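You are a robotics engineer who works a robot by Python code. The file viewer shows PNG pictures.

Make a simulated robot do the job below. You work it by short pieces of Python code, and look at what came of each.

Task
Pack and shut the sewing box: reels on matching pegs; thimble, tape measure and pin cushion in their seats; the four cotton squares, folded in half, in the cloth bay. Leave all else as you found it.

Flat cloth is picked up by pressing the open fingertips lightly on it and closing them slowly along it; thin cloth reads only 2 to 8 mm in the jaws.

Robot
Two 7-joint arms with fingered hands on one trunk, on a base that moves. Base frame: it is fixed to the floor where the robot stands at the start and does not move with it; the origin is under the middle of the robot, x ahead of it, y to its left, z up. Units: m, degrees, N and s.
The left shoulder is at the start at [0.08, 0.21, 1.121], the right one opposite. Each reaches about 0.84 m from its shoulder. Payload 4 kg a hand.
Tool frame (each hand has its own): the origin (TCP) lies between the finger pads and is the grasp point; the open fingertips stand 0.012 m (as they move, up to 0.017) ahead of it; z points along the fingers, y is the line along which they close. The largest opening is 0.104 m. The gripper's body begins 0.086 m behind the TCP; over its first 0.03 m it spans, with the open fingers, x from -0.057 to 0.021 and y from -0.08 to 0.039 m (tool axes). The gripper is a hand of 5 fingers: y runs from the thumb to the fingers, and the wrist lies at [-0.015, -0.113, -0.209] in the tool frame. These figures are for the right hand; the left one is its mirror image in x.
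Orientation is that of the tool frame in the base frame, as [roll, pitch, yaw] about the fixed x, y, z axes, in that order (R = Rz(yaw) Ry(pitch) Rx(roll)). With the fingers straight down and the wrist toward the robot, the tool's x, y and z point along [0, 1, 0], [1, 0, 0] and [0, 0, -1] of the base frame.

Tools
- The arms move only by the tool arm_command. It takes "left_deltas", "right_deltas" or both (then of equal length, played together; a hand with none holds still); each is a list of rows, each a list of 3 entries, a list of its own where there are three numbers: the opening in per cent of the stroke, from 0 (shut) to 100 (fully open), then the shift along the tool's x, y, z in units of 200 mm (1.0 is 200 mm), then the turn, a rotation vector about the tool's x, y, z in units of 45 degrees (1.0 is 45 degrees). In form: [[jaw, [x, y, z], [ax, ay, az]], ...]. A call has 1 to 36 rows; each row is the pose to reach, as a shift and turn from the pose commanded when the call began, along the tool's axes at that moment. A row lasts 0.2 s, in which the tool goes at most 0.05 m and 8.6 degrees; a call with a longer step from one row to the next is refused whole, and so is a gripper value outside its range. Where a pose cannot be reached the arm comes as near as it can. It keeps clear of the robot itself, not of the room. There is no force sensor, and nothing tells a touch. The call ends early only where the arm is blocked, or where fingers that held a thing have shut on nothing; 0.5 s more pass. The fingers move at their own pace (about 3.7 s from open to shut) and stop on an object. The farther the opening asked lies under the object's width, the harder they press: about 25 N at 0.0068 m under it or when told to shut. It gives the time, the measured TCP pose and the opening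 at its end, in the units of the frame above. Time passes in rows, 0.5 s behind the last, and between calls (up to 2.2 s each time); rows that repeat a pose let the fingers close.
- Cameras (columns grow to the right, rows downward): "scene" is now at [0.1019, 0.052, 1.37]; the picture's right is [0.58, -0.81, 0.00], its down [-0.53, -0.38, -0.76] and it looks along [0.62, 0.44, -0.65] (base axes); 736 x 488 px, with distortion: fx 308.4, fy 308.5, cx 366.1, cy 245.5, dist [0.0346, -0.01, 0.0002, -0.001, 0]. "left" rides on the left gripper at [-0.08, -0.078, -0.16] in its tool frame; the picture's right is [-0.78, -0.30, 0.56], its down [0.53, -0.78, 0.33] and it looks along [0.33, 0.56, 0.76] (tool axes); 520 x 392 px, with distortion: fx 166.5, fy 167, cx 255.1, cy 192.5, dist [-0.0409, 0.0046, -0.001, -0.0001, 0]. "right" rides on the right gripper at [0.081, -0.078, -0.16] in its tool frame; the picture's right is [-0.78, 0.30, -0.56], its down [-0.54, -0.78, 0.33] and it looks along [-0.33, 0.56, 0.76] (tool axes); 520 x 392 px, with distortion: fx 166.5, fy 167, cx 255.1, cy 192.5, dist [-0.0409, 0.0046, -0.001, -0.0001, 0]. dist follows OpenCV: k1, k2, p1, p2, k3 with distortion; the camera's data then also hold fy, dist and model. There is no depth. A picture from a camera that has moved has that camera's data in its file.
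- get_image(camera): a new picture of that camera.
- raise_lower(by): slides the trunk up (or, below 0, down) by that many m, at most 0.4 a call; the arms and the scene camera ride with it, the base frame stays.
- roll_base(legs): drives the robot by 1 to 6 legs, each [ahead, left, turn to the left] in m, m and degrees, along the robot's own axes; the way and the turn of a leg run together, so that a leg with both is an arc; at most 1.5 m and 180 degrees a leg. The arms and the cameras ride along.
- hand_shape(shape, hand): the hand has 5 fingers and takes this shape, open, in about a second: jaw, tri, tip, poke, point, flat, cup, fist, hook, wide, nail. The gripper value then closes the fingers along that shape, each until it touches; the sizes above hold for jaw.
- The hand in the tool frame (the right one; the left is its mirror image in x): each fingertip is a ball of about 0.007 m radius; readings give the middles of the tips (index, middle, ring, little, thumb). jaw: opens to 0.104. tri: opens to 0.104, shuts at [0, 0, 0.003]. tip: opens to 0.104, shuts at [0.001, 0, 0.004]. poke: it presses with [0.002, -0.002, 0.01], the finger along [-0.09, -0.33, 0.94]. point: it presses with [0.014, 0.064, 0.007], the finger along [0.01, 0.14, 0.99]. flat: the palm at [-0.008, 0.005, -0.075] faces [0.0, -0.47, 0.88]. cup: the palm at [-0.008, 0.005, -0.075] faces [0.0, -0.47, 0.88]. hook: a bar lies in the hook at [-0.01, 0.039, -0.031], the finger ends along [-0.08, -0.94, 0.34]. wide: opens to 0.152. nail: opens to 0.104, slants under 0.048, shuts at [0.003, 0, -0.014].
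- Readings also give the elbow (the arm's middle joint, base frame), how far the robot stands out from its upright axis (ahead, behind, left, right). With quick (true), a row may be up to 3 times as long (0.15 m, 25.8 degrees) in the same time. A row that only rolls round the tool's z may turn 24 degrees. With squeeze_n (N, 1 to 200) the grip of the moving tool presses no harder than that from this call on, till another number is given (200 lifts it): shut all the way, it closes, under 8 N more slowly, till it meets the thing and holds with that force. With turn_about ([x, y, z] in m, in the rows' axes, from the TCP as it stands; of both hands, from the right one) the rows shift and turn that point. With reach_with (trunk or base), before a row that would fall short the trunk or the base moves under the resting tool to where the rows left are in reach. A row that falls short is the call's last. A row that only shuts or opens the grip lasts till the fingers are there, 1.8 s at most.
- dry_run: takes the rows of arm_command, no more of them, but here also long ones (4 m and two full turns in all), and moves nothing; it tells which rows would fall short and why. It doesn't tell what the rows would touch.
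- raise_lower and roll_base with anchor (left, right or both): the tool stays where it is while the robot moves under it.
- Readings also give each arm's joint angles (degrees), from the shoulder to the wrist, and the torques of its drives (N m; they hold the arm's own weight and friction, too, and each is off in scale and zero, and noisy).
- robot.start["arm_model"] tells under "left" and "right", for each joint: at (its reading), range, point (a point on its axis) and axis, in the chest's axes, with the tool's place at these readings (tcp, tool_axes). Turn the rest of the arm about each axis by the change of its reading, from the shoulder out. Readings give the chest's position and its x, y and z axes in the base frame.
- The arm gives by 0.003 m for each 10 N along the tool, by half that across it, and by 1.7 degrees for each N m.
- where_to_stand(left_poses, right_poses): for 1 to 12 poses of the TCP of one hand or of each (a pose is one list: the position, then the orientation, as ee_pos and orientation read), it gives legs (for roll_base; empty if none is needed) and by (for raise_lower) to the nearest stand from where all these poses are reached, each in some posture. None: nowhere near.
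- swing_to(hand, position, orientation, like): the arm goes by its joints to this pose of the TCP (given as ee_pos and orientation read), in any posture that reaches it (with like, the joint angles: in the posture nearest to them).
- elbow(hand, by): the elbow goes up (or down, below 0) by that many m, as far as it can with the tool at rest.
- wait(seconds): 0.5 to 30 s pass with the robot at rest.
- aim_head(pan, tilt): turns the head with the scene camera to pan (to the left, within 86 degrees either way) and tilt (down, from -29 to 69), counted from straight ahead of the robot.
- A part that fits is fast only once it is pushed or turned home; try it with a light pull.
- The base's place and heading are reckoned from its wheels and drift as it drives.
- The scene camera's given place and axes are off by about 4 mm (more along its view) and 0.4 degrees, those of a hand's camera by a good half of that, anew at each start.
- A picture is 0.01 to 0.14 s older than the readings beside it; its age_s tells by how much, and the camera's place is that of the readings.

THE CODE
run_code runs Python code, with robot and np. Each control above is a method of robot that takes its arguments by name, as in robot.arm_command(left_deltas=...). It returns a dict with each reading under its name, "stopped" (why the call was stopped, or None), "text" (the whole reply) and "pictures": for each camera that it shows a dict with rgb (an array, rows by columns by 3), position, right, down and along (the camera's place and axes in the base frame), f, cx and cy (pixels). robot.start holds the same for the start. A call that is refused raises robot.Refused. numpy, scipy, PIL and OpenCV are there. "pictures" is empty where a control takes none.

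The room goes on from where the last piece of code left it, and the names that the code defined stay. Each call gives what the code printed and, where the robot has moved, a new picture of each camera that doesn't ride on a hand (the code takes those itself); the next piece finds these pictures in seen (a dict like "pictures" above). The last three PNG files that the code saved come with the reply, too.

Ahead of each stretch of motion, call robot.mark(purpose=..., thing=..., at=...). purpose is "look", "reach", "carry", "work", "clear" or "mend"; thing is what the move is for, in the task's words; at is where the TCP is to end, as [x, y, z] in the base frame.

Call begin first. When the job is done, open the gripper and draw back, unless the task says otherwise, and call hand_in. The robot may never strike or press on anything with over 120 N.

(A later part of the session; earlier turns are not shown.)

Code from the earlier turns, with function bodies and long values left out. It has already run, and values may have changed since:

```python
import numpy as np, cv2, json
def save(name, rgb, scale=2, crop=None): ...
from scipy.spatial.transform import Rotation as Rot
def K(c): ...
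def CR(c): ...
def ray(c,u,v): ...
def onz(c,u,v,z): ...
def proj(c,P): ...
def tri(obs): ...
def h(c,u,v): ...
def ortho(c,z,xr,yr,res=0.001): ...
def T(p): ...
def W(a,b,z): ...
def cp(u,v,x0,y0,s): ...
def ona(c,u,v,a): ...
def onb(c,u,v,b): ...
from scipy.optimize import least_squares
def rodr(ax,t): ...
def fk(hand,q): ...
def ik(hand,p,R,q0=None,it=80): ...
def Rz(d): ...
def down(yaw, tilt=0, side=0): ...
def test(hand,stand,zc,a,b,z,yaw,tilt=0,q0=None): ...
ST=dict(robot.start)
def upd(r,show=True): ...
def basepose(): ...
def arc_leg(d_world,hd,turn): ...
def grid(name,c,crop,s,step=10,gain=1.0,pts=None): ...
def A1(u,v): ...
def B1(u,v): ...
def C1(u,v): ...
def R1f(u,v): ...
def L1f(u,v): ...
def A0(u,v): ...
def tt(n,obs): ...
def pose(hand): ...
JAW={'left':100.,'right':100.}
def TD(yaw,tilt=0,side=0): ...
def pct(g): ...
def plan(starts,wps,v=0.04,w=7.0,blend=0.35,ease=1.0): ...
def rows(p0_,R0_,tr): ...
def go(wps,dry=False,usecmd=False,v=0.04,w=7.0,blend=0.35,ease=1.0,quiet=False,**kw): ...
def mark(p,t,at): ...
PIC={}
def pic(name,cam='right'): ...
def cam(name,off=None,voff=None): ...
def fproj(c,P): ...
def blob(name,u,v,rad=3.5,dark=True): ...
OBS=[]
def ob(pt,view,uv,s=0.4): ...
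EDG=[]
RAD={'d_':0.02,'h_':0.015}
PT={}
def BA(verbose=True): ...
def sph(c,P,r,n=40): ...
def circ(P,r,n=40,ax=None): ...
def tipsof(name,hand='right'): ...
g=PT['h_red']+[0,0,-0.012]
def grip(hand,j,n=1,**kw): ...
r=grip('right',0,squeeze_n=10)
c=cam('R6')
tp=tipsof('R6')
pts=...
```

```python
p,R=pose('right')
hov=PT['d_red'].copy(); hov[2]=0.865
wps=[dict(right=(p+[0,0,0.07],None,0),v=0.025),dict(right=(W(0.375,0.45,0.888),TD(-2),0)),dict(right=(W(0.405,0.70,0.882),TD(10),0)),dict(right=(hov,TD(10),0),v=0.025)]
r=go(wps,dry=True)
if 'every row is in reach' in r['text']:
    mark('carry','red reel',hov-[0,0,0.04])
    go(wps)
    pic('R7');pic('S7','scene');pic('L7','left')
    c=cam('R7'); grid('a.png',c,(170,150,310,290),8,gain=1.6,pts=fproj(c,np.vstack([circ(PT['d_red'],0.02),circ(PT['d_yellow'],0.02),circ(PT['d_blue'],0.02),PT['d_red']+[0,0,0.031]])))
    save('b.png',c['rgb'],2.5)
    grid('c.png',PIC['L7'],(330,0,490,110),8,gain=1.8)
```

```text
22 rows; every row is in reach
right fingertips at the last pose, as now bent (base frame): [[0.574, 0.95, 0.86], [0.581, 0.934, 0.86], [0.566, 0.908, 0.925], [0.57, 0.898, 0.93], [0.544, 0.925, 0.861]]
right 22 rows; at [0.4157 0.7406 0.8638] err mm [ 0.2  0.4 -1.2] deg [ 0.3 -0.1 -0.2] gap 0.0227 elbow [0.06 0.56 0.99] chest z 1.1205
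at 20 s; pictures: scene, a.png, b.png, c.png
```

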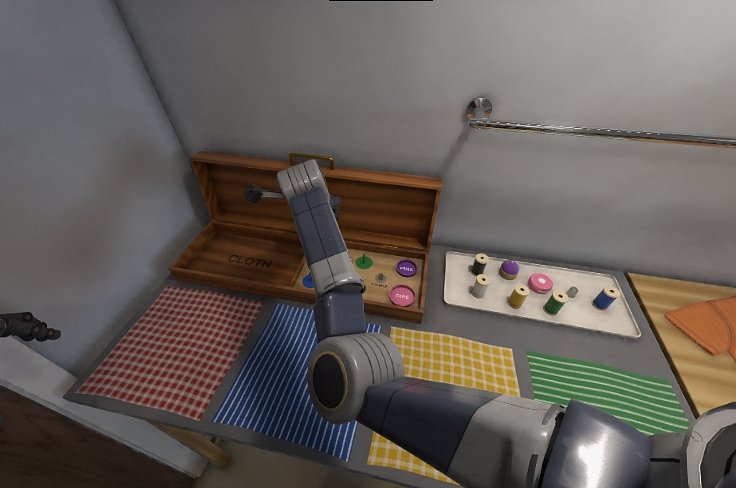

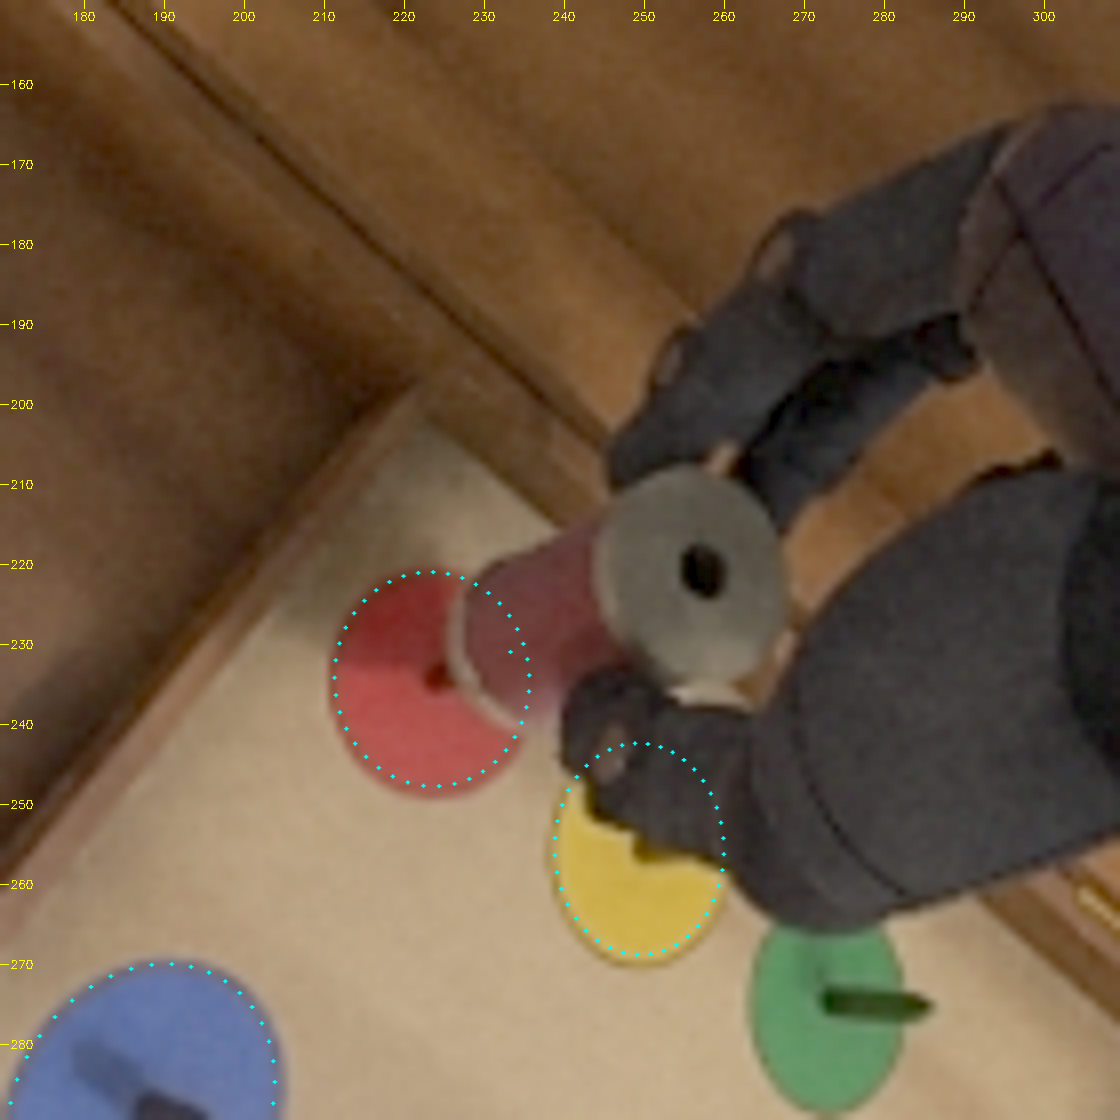

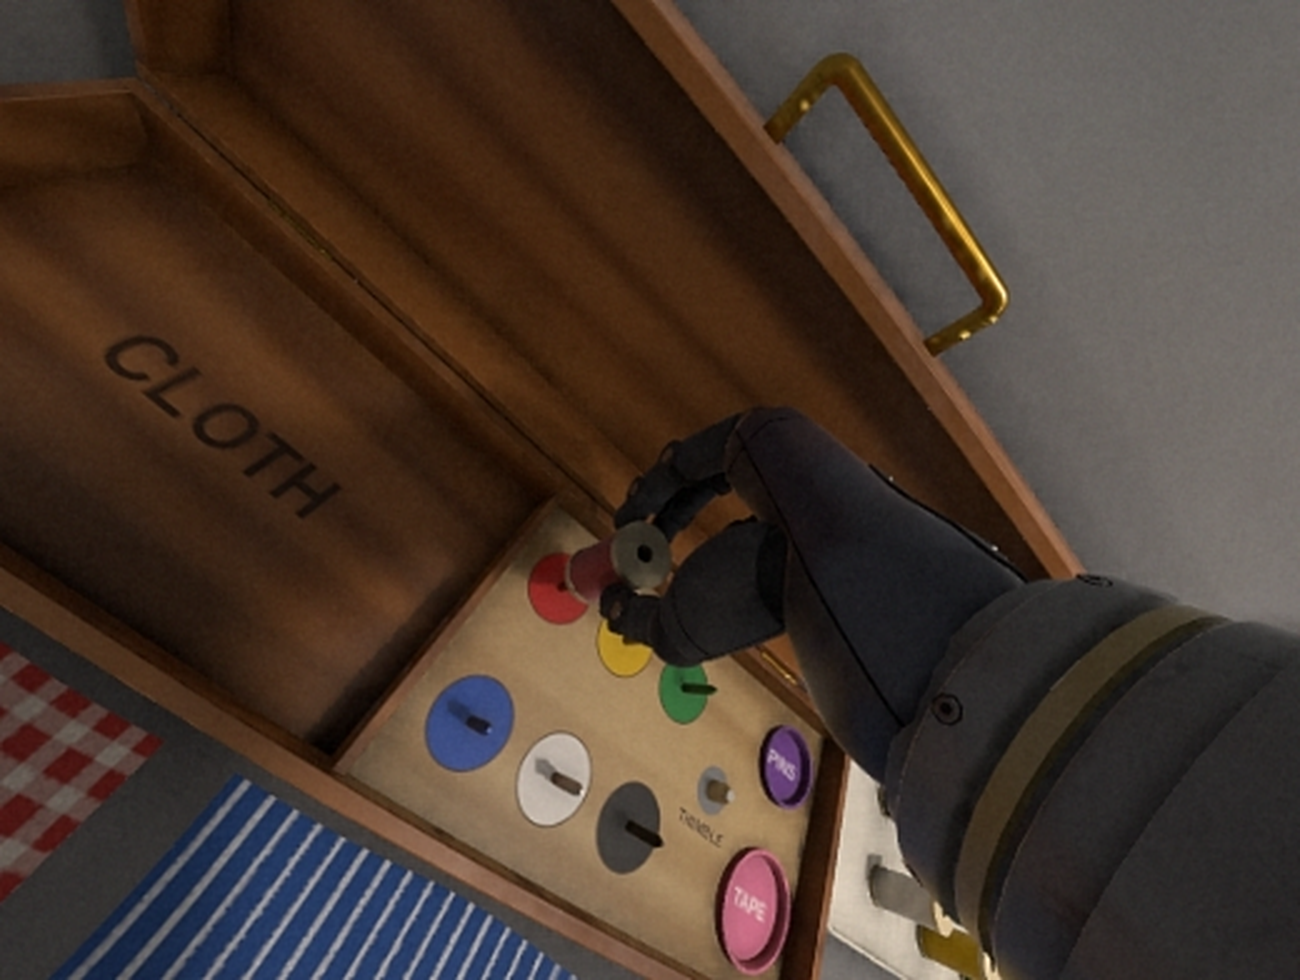

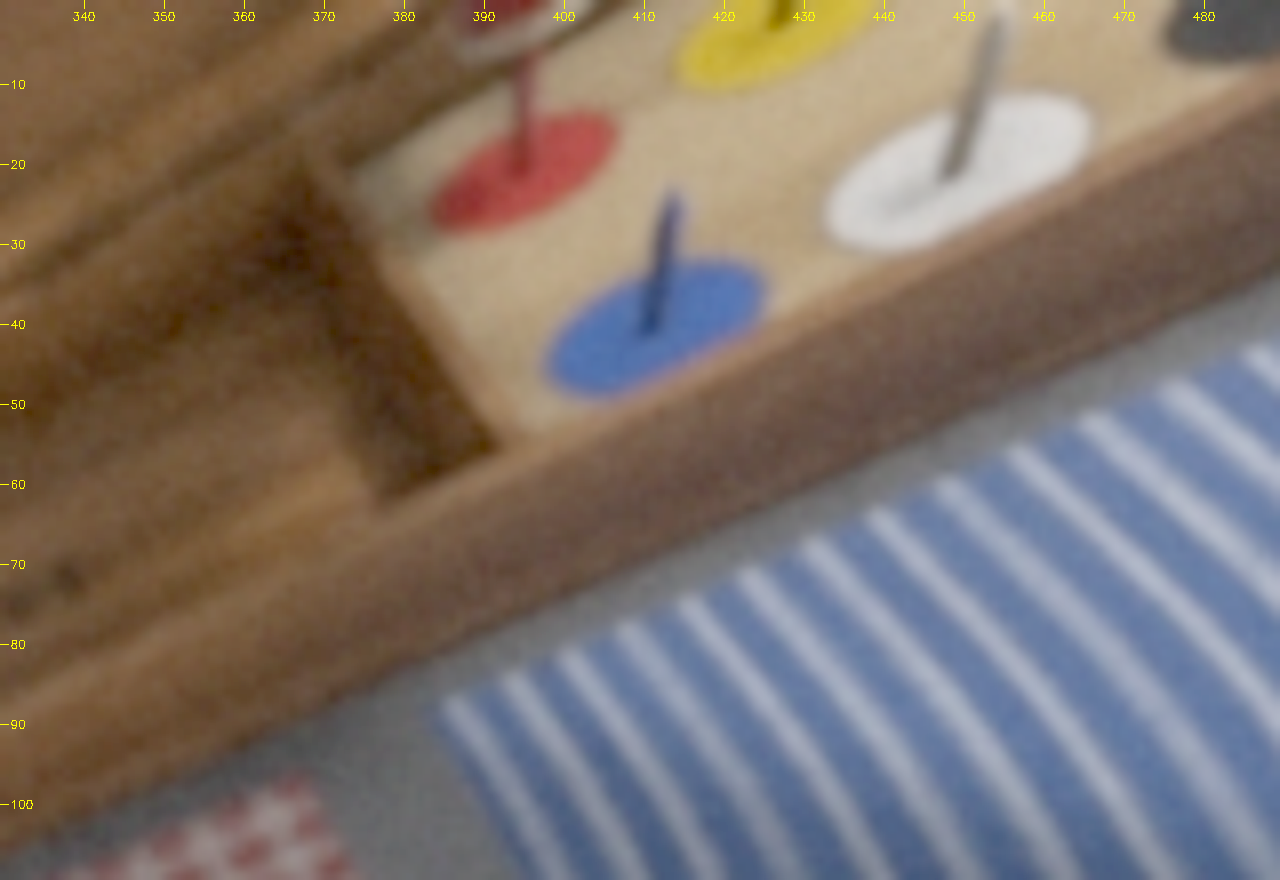

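```python
def edges(view,C,r,n=48,sr=2.0,thr=5,arc=None,c=None,ax=None):
    c=cam(view) if c is None else c; im=cv2.GaussianBlur(np.asarray(c['rgb']).astype(np.float32),(0,0),0.5)
    ang=np.linspace(0,2*np.pi,n,endpoint=False); X=circ(C,r,n,ax); uv=fproj(c,X)
    tg=np.roll(uv,-1,0)-np.roll(uv,1,0); nr=np.stack([tg[:,1],-tg[:,0]],1); nr/=np.linalg.norm(nr,axis=1)[:,None]
    nr*=np.sign(((uv-uv.mean(0))*nr).sum(1))[:,None]
    s=np.arange(-sr-.5,sr+.51,.1); out=[]
    for i in range(n):
        if arc is not None and not arc(uv[i],nr[i]): continue
        q=uv[i]+s[:,None]*nr[i]
        if q.min()<1 or q[:,0].max()>im.shape[1]-2 or q[:,1].max()>im.shape[0]-2: continue
        I=np.stack([cv2.remap(im[...,k],q[None,:,0].astype(np.float32),q[None,:,1].astype(np.float32),cv2.INTER_CUBIC)[0] for k in range(3)],1)
        g=np.linalg.norm(I[10:]-I[:-10],axis=1); k=g.argmax()
        if g[k]<thr or k in(0,len(g)-1): continue
        w_=np.clip(g-0.7*g[k],0,None)*(np.abs(np.arange(len(g))-k)<12); sk=(s[5:-5]*w_).sum()/w_.sum()
        out.append((uv[i]+sk*nr[i],nr[i],ang[i]))
    if not out: return None
    return tuple(np.array(x) for x in zip(*out))
def addedge(n,view,arc=None,s=0.6,sr=1.8):
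    global EDG
    e=edges(view,PT[n],RAD[n[:2]],arc=arc,sr=sr)
    EDG[:]=[x for x in EDG if (x[0],x[1])!=(n,view)]
    if e is not None: EDG.append((n,view,*e,s))
    return e
RAD['d_']=0.021; RAD['h_']=0.0153
for n in ['red','yellow','green','blue','white','black']:
    addedge('d_'+n,'S4')
    if n!='blue': addedge('d_'+n,'R3')
    if n not in('green','black'): addedge('d_'+n,'R1')
for n in ['blue','white','black']: addedge('d_'+n,'R7')
addedge('d_red','R7',arc=lambda uv,nr: uv[0]<227 or uv[1]>243); addedge('d_yellow','R7',arc=lambda uv,nr: uv[1]>258 or(uv[0]<241 and uv[1]>250)); addedge('d_green','R7',arc=lambda uv,nr: uv[1]>268)
addedge('d_red','L7');addedge('d_white','L7',arc=lambda uv,nr: nr[1]<0.3);addedge('d_blue','L7',arc=lambda uv,nr: nr[1]<0.3)
addedge('h_red','R5',arc=lambda uv,nr: nr[0]>-0.3);addedge('h_red','R4',arc=lambda uv,nr: nr[0]>-0.3)
OBS[:]=[o for o in OBS if o[0]!='lidR']
ob('d_thimble','R7',cp(713,790,0,0,2.5),.6)
BA()
def toolof(view,hand='right'):
    st=PIC[view]['st'];return np.array(st[hand+'_ee_pos']),Rot.from_euler('xyz',st[hand+'_orientation'],degrees=True).as_matrix()
def fitc(view,C,r,E1,E2,arc=None,sr=1.8,it=3):
    c=cam(view)
    for _ in range(it):
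        px,nr,ang=edges(view,C,r,arc=arc,sr=sr)
        f=lambda x:((fproj(c,C+x[0]*E1+x[1]*E2+r*np.stack([np.cos(ang),np.sin(ang),0*ang],1))-px)*nr).sum(1)
        s=least_squares(f,[0,0],loss='soft_l1',f_scale=.3,x_scale=1e-3); C=C+s.x[0]*E1+s.x[1]*E2
    return C,px,float(np.sqrt(np.mean(s.fun**2)))
EX,EY,EZ=np.eye(3)
def reel_in(view,ztop=0.012,H=0.05):
    p,R=toolof(view);c=cam(view); top0=p+EZ*ztop
    uv=blob(view,*fproj(c,top0)[0],rad=5.5); top=onz(c,*uv,top0[2])
    try: bot,px,e=fitc(view,top-EZ*H,RAD['h_'],EX,EY,arc=lambda uv,nr: nr[0]<-0.35,sr=1.3)
    except Exception as ex: bot,px,e=top-EZ*H,np.zeros((0,2)),9
    print(view,'top(tool mm)',(R.T@(top-p)*1e3).round(1),'bottom',(R.T@(bot-p)*1e3).round(1),round(e,2))
    return top,bot,px
for v in['R5','R6','R7']: top,bot,px=reel_in(v,PT['h_red'][2]-ST['right_ee_pos'][2] if 0 else 0.012)
print('peg-bottom',T(PT['d_red'])-T(bot))
c=cam('R7'); grid('a.png',c,(200,195,280,260),14,gain=1.8,pts=fproj(c,np.vstack([circ(PT['d_red'],RAD['d_']),circ(top,RAD['h_']),circ(bot,RAD['h_']),PT['d_red']+[0,0,0.031]])))
c=cam('L7'); grid('b.png',c,(370,0,430,40),16,gain=1.8,pts=fproj(c,np.vstack([circ(PT['d_red'],RAD['d_']),circ(bot,RAD['h_']),PT['d_red']+[0,0,0.031]])))
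```

```text
cost 206.88038497582232 1283
right [-0.  -0.9 -0.7] [ 0.05  0.11 -0.  ] sd [1.4 1.3 1.9] [0.09 0.08 0.07]
left [ 0.7  1.3 -2.1] [-0.1   0.25  0.18] sd [1.7 1.6 2.1] [0.14 0.18 0.16]
scene [-1.4  1.5 -0.1] [ 0.09 -0.28  0.02] sd [1.8 2.  1.6] [0.15 0.12 0.08]
blueFL [0.2685 0.8035 0.7641] [2.3 1.9 3.3] [('R1', [-0.6, -0.0]), ('S1', [0.3, -0.1]), ('L1', [-0.2, -0.3])]
blueFR [0.2602 0.5594 0.7606] [1.7 2.  4.1] [('R3', [-0.1, -0.5]), ('S1', [0.4, 0.5])]
d_black [0.331  0.6307 0.7862] [1.5 1.3 2. ] [('S4', [0.1, -0.1]), ('R3', [0.2, -0.3]), ('R1', [0.1, -0.2])]
d_blue [0.332  0.7406 0.7863] [1.5 1.4 2. ] [('S4', [-0.0, -0.1]), ('R1', [0.4, 0.0]), ('L1', [-0.2, 0.0])]
d_green [0.4125 0.6298 0.7863] [1.6 1.4 2. ] [('S4', [0.0, -0.2]), ('R3', [0.0, 0.0])]
d_red [0.4139 0.7398 0.7862] [1.6 1.4 2. ] [('S4', [-0.2, 0.1]), ('R3', [0.6, 0.1]), ('R1', [0.2, 0.1]), ('L1', [0.0, 0.0])]
d_thimble [0.3716 0.5804 0.7862] [1.6 1.4 2. ] [('S4', [-0.0, 0.1]), ('R3', [0.1, 0.1]), ('R7', [-0.1, -0.2])]
d_white [0.3315 0.6858 0.7863] [1.5 1.4 2. ] [('S4', [-0.0, -0.1]), ('R1', [0.2, -0.0]), ('L1', [-0.1, 0.3])]
d_yellow [0.413  0.685  0.7857] [1.6 1.4 2. ] [('S4', [-0.0, 0.2]), ('R3', [0.0, 0.2]), ('R1', [-0.2, 0.2])]
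h_black [0.4551 0.3495 0.8179] [1.8 1.4 2.1] [('S1', [-0.1, -0.0]), ('S4', [0.0, -0.0]), ('R3', [0.0, 0.0])]
h_blue [0.4092 0.0853 0.818 ] [1.7 1.4 2.1] [('S1', [-0.1, 0.0]), ('R4', [0.0, 0.0]), ('R5', [0.0, -0.0])]
h_green [0.3737 0.1943 0.8179] [1.6 1.3 2.1] [('S1', [0.0, -0.0]), ('R4', [-0.0, 0.0])]
h_red [0.3591 0.0538 0.818 ] [1.6 1.4 2.1] [('S1', [0.1, 0.0]), ('R4', [-0.1, -0.1]), ('R5', [0.1, -0.1])]
h_white [0.3881 0.3503 0.8179] [1.7 1.4 2.1] [('S1', [-0.0, -0.1]), ('S4', [-0.0, -0.0]), ('R3', [0.0, 0.1])]
h_yellow [0.3757 0.2707 0.8179] [1.7 1.3 2.1] [('S1', [-0.0, 0.0]), ('R3', [0.0, -0.0])]
pinR [0.4524 0.2749 0.803 ] [1.8 1.6 2.4] [('R4', [-0.0, 0.0]), ('S1', [-0.0, -0.3])]
pinW1 [0.4673 0.2752 0.8073] [1.8 1.7 2.4] [('R4', [-0.0, 0.0]), ('S1', [-0.0, -0.1])]
pinW2 [0.465  0.2634 0.8051] [1.8 1.6 2.4] [('R4', [0.0, -0.0]), ('S1', [0.0, 0.1])]
pinY [0.4649 0.287  0.8048] [1.8 1.7 2.4] [('R4', [-0.0, 0.0]), ('S1', [-0.0, -0.0])]
redFL [0.2687 1.0872 0.7603] [2.3 5.  4.5] [('R1', [-0.7, 0.4]), ('S1', [0.4, -0.4]), ('L1', [-0.8, -0.2])]
redFR [0.2653 0.8365 0.7621] [2.3 2.2 3.7] [('R1', [-0.0, -0.3]), ('S1', [0.2, 0.7]), ('L1', [-0.8, -1.0])]
t_black [0.3311 0.6307 0.817 ] [1.8 2.2 2.9] [('R3', [0.0, -0.1]), ('S4', [0.0, 0.2])]
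t_green [0.4131 0.6297 0.8166] [2.5 2.7 3.3] [('R3', [0.1, -0.2]), ('S4', [-0.0, 0.2])]
t_thimble [0.3715 0.5807 0.8033] [2.6 2.4 3.8] [('R3', [0.0, -0.1]), ('S4', [0.0, 0.0])]
t_yellow [0.4129 0.6834 0.8182] [2.2 2.7 2.9] [('R3', [0.1, -0.2]), ('S4', [-0.0, 0.2])]
tapedot [0.439  0.2078 0.7869] [1.8 1.4 2.3] [('R4', [-0.0, -0.0]), ('S1', [0.0, 0.0])]
yelFL [0.2631 0.5385 0.7616] [1.8 1.9 4.1] [('R3', [-0.0, -0.0]), ('S1', [0.0, 0.0])]
{'d_': np.float64(0.0209475678051273), 'h_': np.float64(0.015112221625779649)}
R5 top(tool mm) [  0.9  -1.  -12. ] bottom [ 1.5 -1.4 38. ] 0.33
R6 top(tool mm) [  0.6   0.2 -12. ] bottom [ 0.5 -1.1 38. ] 0.56
R7 top(tool mm) [  1.3   0.4 -12. ] bottom [ 0.5 -1.  38. ] 0.38
peg-bottom [-0.0005 -0.001  -0.0396]
at 20 s; pictures: a.png, b.png
```

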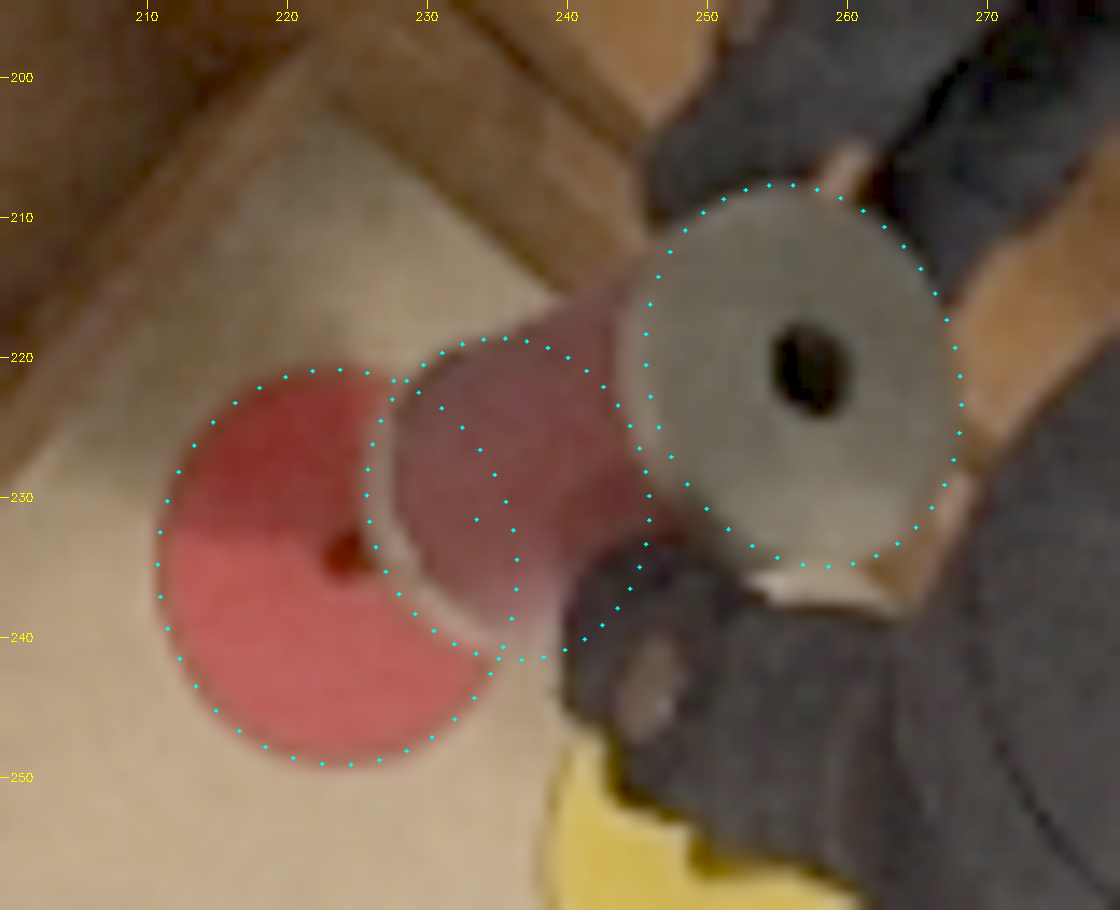

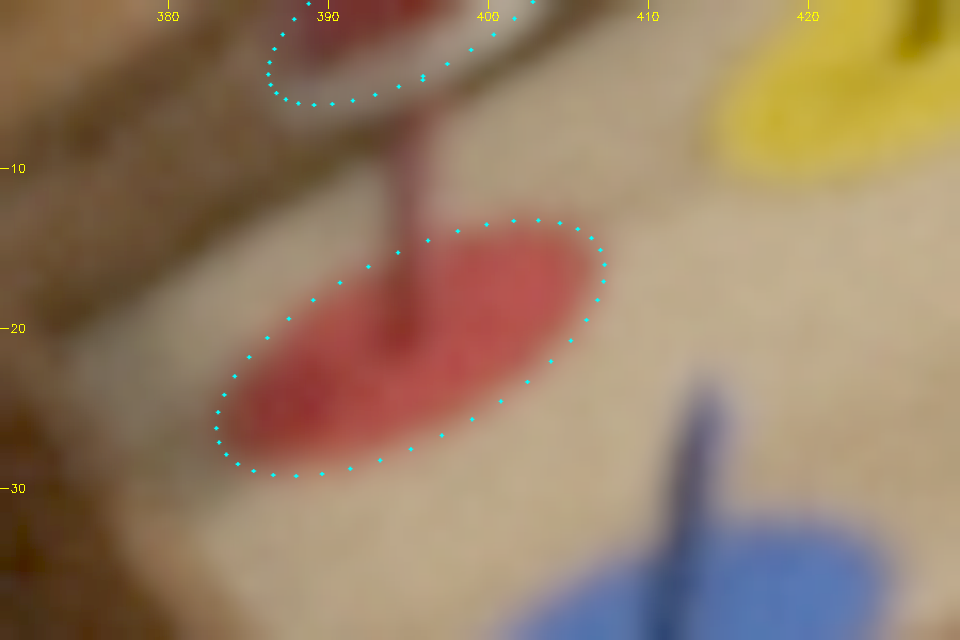

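```python
HR=0.0513
p,R=pose('right'); top,bot,px=reel_in('R7',0.012,HR)
d=PT['d_red']-bot; print(T(PT['d_red'])-T(bot))
tgt=p+d+[0,0,0.0005]
mark('carry','red reel',tgt)
go([dict(right=(p+[d[0],d[1],-0.004],None,0),n=1),dict(right=(tgt,None,0))],v=0.008,blend=0.2)
pic('R8');pic('L8','left')
top,bot,px=reel_in('R8',0.012,HR); print('peg-bottom',T(PT['d_red'])-T(bot),ST['right_fingertips'])
c=cam('R8'); grid('a.png',c,(200,195,280,260),12,gain=1.8,pts=fproj(c,np.vstack([circ(PT['d_red'],RAD['d_']),circ(top,RAD['h_']),circ(bot,RAD['h_'])])))
c=cam('L8'); grid('b.png',c,(370,0,430,40),14,gain=1.8,pts=fproj(c,np.vstack([circ(PT['d_red'],RAD['d_']),circ(bot,RAD['h_'])])))
```

```text
R7 top(tool mm) [  1.3   0.4 -12. ] bottom [ 0.1 -0.5 39.3] 0.37
[-0.0011 -0.0006 -0.0383]
right 7 rows; at [0.4148 0.7399 0.8261] err mm [ 0.1 -0.1  0.1] deg [-0.1  0.  -0. ] gap 0.0209 elbow [0.05 0.55 0.97] chest z 1.1205
R8 top(tool mm) [  1.2  -0.4 -12. ] bottom [ 1.  -0.1 39.3] 0.37
peg-bottom [-0.0004 -0.001  -0.0006] [[0.0099, 0.018, 0.004], [-0.0084, 0.018, 0.0046], [-0.0245, -0.0039, -0.0664], [-0.0368, -0.0056, -0.07], [0.0002, -0.0195, 0.0032]]
at 22 s; pictures: scene, a.png, b.png
```

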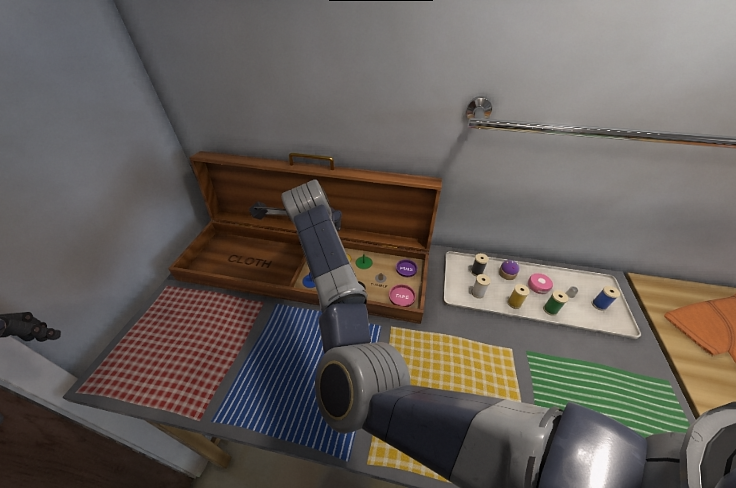

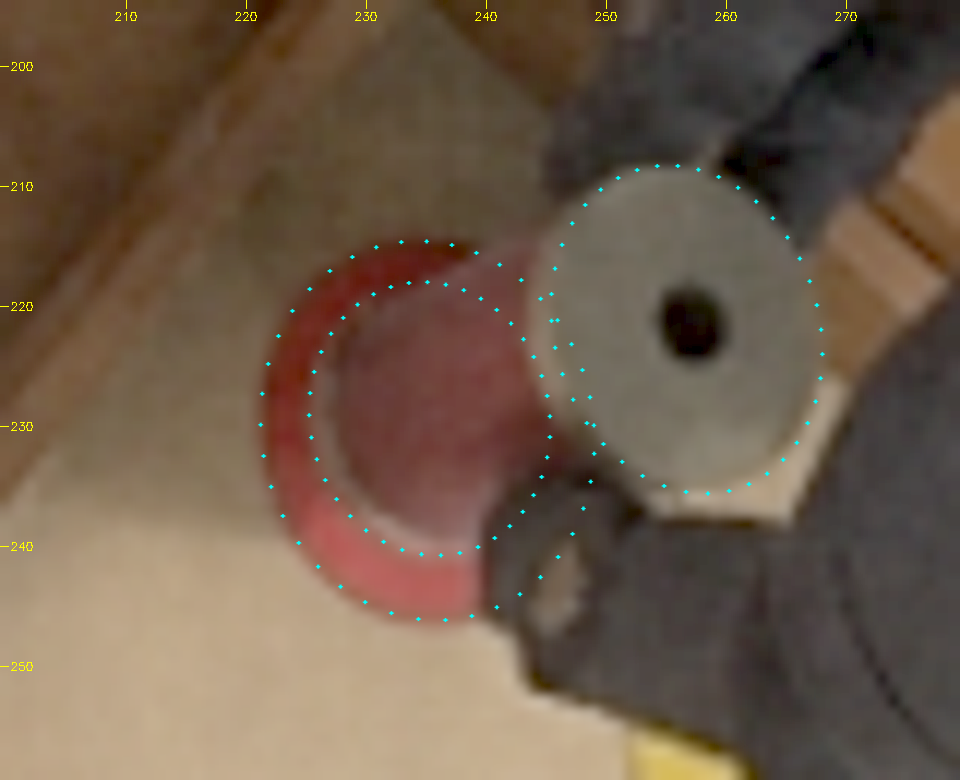

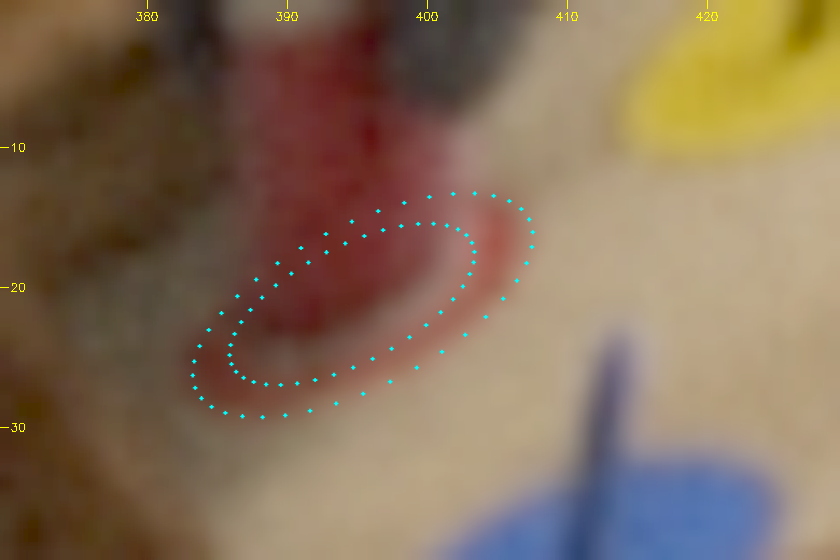

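```python
ZT=0.888
def release(thing,j=44,hand='right'):
    mark('clear',thing,pose(hand)[0]); grip(hand,j)
def to_reel(col,yaw,j=46):
    p,R=pose('right');Rg=TD(yaw);g=PT['h_'+col]+[0,0,-0.012]-Rg@np.array([0.001,0,0])
    a0,b0,_=T(p);a1,b1,_=T(g)
    mark('reach',col+' reel',g)
    wps=[dict(right=(p+[0,0,0.035],None,j),v=0.02),dict(right=(W(min(a0,0.40),b0-0.06,0.878),TD(8),j)),dict(right=(W(a1-0.005,b1+0.05,0.865),Rg,j),v=0.045),dict(right=(g+[0,0,0.035],Rg,j),v=0.03),dict(right=(g,Rg,j),v=0.018)]
    go(wps)
    v='G'+col;pic(v);c=cam(v);p,R=pose('right')
    uv=blob(v,*fproj(c,PT['h_'+col])[0],rad=5.5);top=onz(c,*uv,PT['h_'+col][2]);e=R.T@(top-p)*1e3
    print('reel top in tool',e.round(1)); ob('h_'+col,v,uv,0.15)
    return np.hypot(e[0]-1,e[1])<2.2
def carry_reel(col,yaw):
    grip('right',0,squeeze_n=10)
    if not 0.017<ST['right_finger_gap']<0.03: print('bad grip'); return False
    p,R=pose('right');hov=PT['d_'+col].copy();hov[2]=0.865;a1,b1,_=T(hov);a0,b0,_=T(p)
    mark('carry',col+' reel',hov-[0,0,0.039])
    wps=[dict(right=(p+[0,0,0.065],None,0),v=0.028),dict(right=(W(min(a0,0.42),b0+0.04,0.882),None,0),v=0.035),dict(right=(W(a1-0.005,b1-0.05,0.882),TD(yaw),0),v=0.045),dict(right=(hov,TD(yaw),0),v=0.025)]
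    go(wps); return look_peg(col)
def look_peg(col):
    v='H'+col;pic(v);top,bot,px=reel_in(v,0.012,HR)
    D,px,e=fitc(v,PT['d_'+col],RAD['d_'],EX,EY,arc=lambda uv,nr: uv[0]<226 or (uv[1]>243 and uv[0]<236))
    print('disc here - map',((T(D)-T(PT['d_'+col]))*1e3).round(1),round(e,2),'disc - bottom',((T(D)-T(bot))*1e3).round(1))
    c=cam(v); grid('a.png',c,(180,180,300,290),8,gain=1.8,pts=fproj(c,np.vstack([circ(D,RAD['d_']),circ(top,RAD['h_']),circ(bot,RAD['h_'])])))
    return D,top,bot
def lower_reel(col,D,bot):
    p,R=pose('right');d=D-bot;tgt=p+d+[0,0,0.0005]
    go([dict(right=(p+[d[0],d[1],-0.004],None,0),n=1),dict(right=(tgt,None,0))],v=0.009,blend=0.2)
    v='D'+col;pic(v);top,bot,px=reel_in(v,0.012,HR); e=(T(PT['d_'+col])-T(bot))*1e3; print('peg-bottom',e.round(1))
    c=cam(v); grid('b.png',c,(180,180,300,290),8,gain=1.8,pts=fproj(c,np.vstack([circ(PT['d_'+col],RAD['d_']),circ(top,RAD['h_']),circ(bot,RAD['h_'])])))
    p,R=pose('right');t=R.T@(top-p)*1e3
    return np.hypot(e[0],e[1])<2.2 and np.hypot(t[0]-1,t[1])<2.2
release('red reel',46)
if to_reel('blue',-20):
    res=carry_reel('blue',12)
```

```text
gap 0.0479 [[0.0091, 0.0314, 0.0039], [-0.0079, 0.031, 0.0039], [-0.0245, -0.0065, -0.0567], [-0.0366, -0.008, -0.0634], [0.0003, -0.0317, 0.002]] t 23.5
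right 21 rows; at [0.4079 0.0847 0.8061] err mm [-0.9  0.4  0.1] deg [-0.2 -0.1  0.1] gap 0.0479 elbow [0.16 0.36 0.92] chest z 1.1206
reel top in tool [  1.    1.4 -11.9]
gap 0.022 [[0.0082, 0.0172, 0.0038], [-0.009, 0.0168, 0.0043], [-0.025, -0.008, -0.0598], [-0.0355, -0.0077, -0.0661], [-0.0005, -0.0212, 0.0028]] t 30.6
right 20 rows; at [0.3312 0.7395 0.8661] err mm [-0.9 -1.1  1.1] deg [ 0.   0.2 -0.2] gap 0.0223 elbow [-0.01  0.56  0.94] chest z 1.1201
Hblue top(tool mm) [  2.3  -1.  -12. ] bottom [-0.2 -2.5 39.3] 0.32
disc here - map [-0.5  0.1  0. ] 0.2 disc - bottom [  2.8   1.7 -40.5]
at 36 s; pictures: scene, a.png
```

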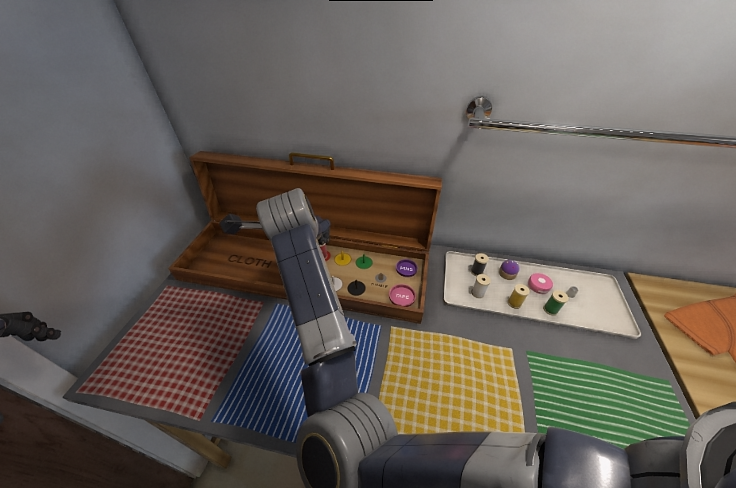

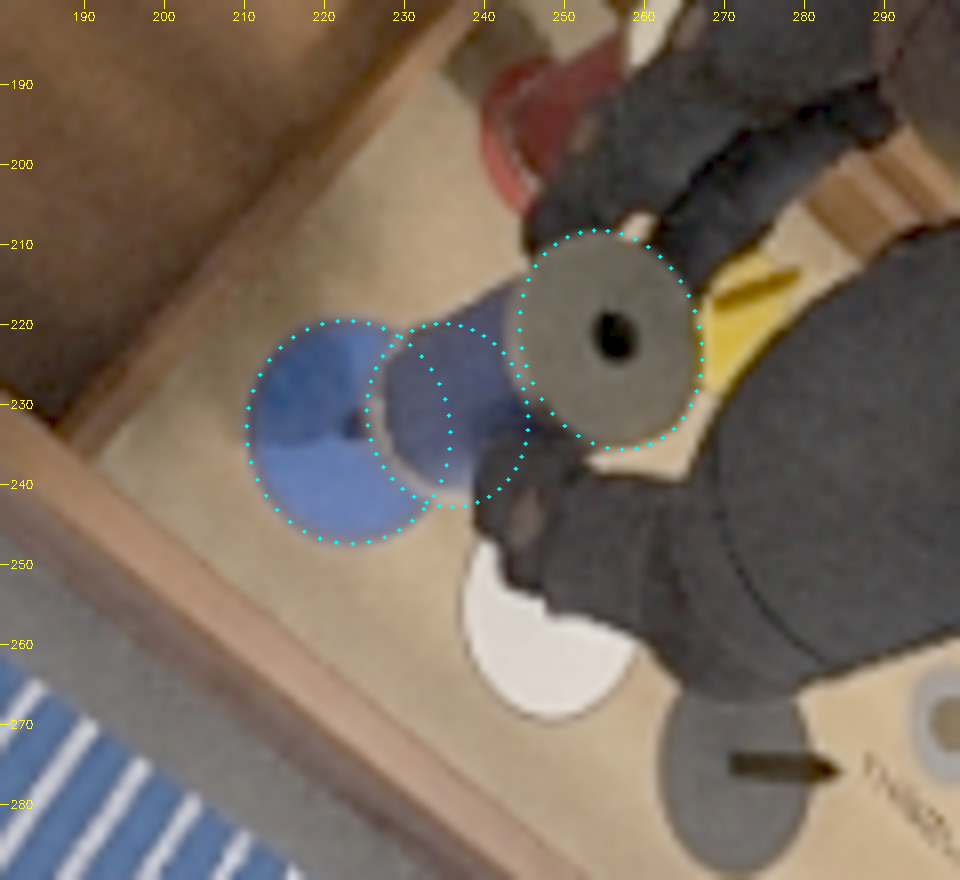

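```python
def lower_reel(col,D,top,bot):
    p,R=pose('right');ax=(top-bot)/np.linalg.norm(top-bot);rv=np.cross(ax,EZ)*0.7
    if np.linalg.norm(rv)<0.015: rv*=0
    Rc=Rot.from_rotvec(rv).as_matrix();tgt=D+Rc@(p-bot)+[0,0,0.0005]
    go([dict(right=([tgt[0],tgt[1],p[2]-0.003],Rc@R,0),n=1.3),dict(right=(tgt,None,0))],v=0.009,blend=0.2)
    v='D'+col;pic(v);top,bot,px=reel_in(v,0.012,HR); e=(T(PT['d_'+col])-T(bot))*1e3; print('peg-bottom',e.round(1))
    c=cam(v); grid('b.png',c,(180,180,300,290),8,gain=1.8,pts=fproj(c,np.vstack([circ(PT['d_'+col],RAD['d_']),circ(top,RAD['h_']),circ(bot,RAD['h_'])])))
    p,R=pose('right');t=R.T@(top-p)*1e3
    return np.hypot(e[0],e[1])<2.2 and np.hypot(t[0]-1.3,t[1])<2.5
ok=lower_reel('blue',*res); print(ok)
if ok:
    release('blue reel',46)
    if to_reel('yellow',0): res=carry_reel('yellow',10)
```

```text
right 7 rows; at [0.3333 0.74   0.8265] err mm [-0.2  0.   0.3] deg [-0.2 -0.2  0. ] gap 0.0227 elbow [-0.01  0.54  0.92] chest z 1.1201
Dblue top(tool mm) [  1.7  -1.1 -12. ] bottom [ 0.1 -2.2 39.3] 0.48
peg-bottom [ 0.4 -0.4 -0.9]
True
gap 0.0475 [[0.0082, 0.0316, 0.0036], [-0.0087, 0.0307, 0.0037], [-0.0252, -0.007, -0.0558], [-0.0362, -0.0068, -0.0627], [0.0, -0.0322, 0.0028]] t 39.3
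right 17 rows; at [0.3748 0.269  0.8059] err mm [-0.8 -0.7 -0. ] deg [0.1 0.2 0.1] gap 0.0475 elbow [0.07 0.44 0.88] chest z 1.1201
reel top in tool [  1.5   0.8 -12. ]
gap 0.022 [[0.0088, 0.0168, 0.0044], [-0.0094, 0.017, 0.0024], [-0.0248, -0.007, -0.0598], [-0.0369, -0.007, -0.0656], [0.0006, -0.0206, 0.0034]] t 44.9
right 14 rows; at [0.4128 0.6855 0.8647] err mm [-0.2  0.5 -0.3] deg [ 0.1 -0.  -0.2] gap 0.0216 elbow [0.04 0.55 0.96] chest z 1.1214
Hyellow top(tool mm) [  0.3  -1.6 -12. ] bottom [-0.3 -2.  39.3] 0.34
disc here - map [ 0.8 -1.2  0. ] 0.68 disc - bottom [  2.9  -1.1 -39.7]
at 48 s; pictures: scene, b.png, a.png
```

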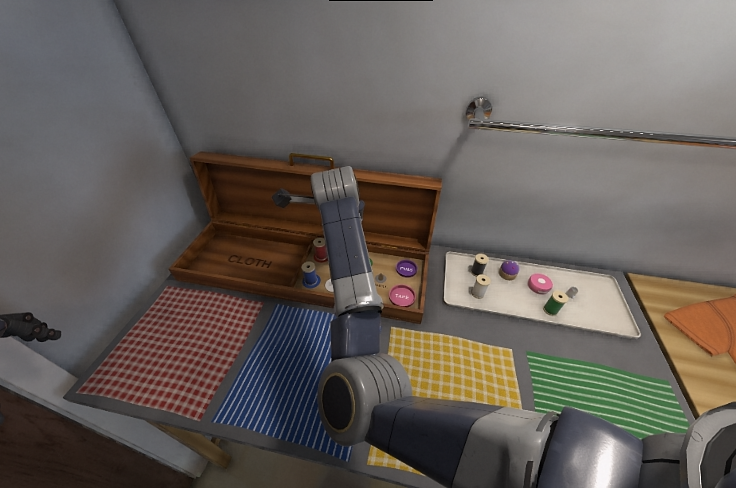

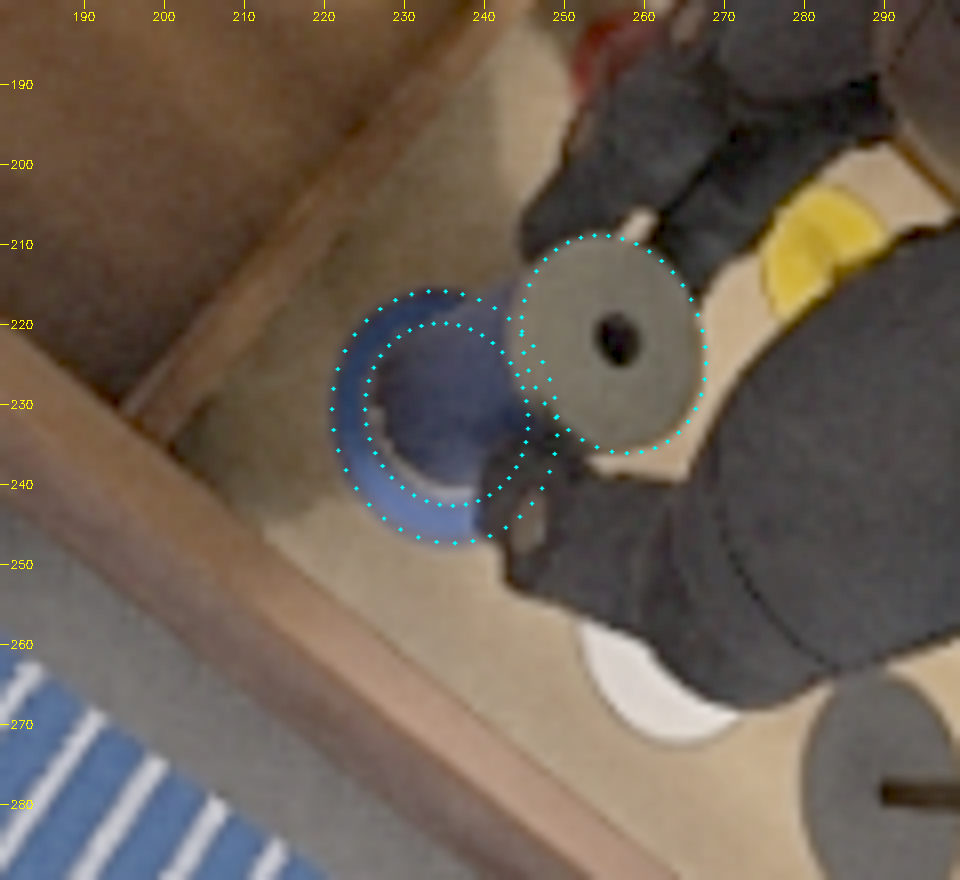

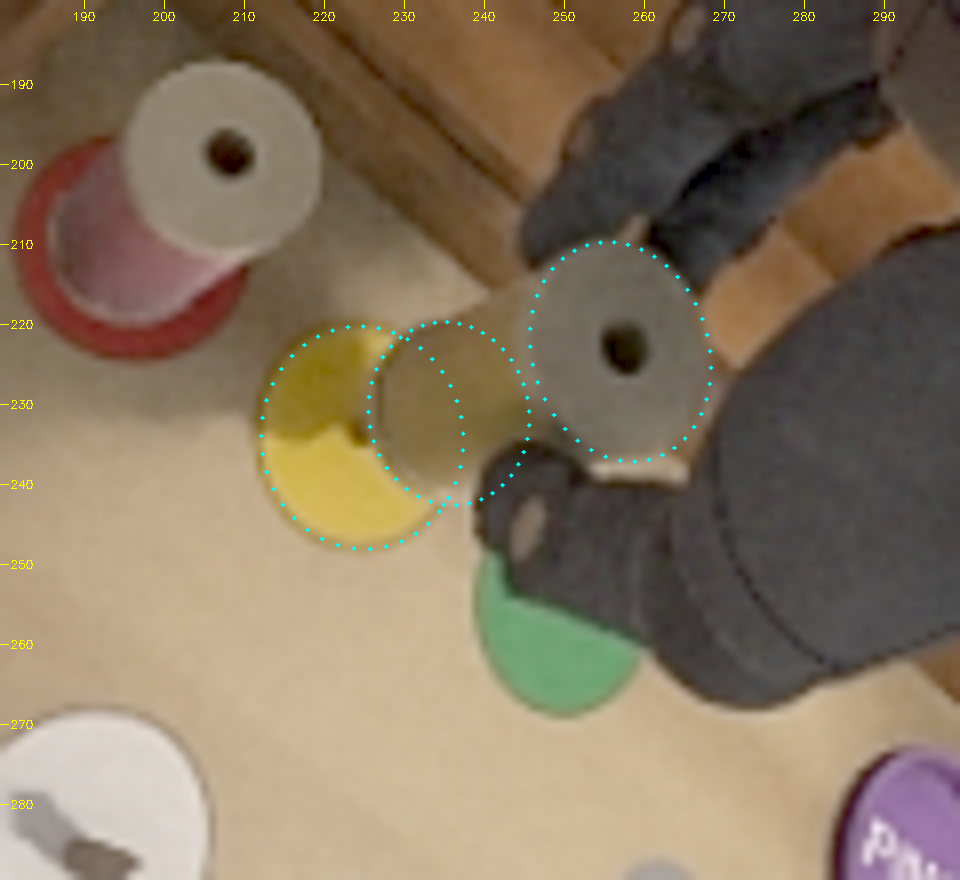

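```python
PT['d_yellow']=(PT['d_red']+PT['d_green'])/2
ok=lower_reel('yellow',PT['d_yellow'],*res[1:]); print(ok)
if ok:
    release('yellow reel',46)
    if to_reel('white',-30): res=carry_reel('white',10)
```

```text
right 7 rows; at [0.4155 0.6847 0.8261] err mm [ 0.3 -0.8  0.1] deg [-0.   0.1 -0. ] gap 0.0216 elbow [0.04 0.54 0.94] chest z 1.1214
Dyellow top(tool mm) [  0.2  -1.7 -12. ] bottom [-0.3 -2.1 39.3] 0.23
peg-bottom [-0.2  0.7 -0.6]
True
gap 0.0479 [[0.0089, 0.0313, 0.0043], [-0.0089, 0.0303, 0.0024], [-0.0254, -0.0055, -0.0571], [-0.037, -0.0075, -0.0641], [-0.0002, -0.0322, 0.0029]] t 51.4
right 14 rows; at [0.3874 0.3496 0.8058] err mm [-0.1  0.2 -0.1] deg [-0.1  0.4  0.3] gap 0.0479 elbow [0.03 0.47 0.88] chest z 1.1201
reel top in tool [  1.    0.4 -12.1]
gap 0.0194 [[0.009, 0.0161, 0.0041], [-0.0094, 0.0145, 0.0044], [-0.0245, -0.0074, -0.0608], [-0.0363, -0.0064, -0.067], [-0.0001, -0.0223, 0.0032]] t 56.6
right 13 rows; at [0.3305 0.6865 0.8634] err mm [-1.   0.7 -1.6] deg [ 0.4 -0.3 -0.2] gap 0.0202 elbow [-0.01  0.54  0.92] chest z 1.1205
Hwhite top(tool mm) [  1.4  -2.9 -12. ] bottom [ 0.2 -2.9 39.3] 0.17
disc here - map [ 0.5 -0.7  0. ] 0.33 disc - bottom [  4.6  -0.8 -37.8]
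at 60 s; pictures: scene, b.png, a.png
```

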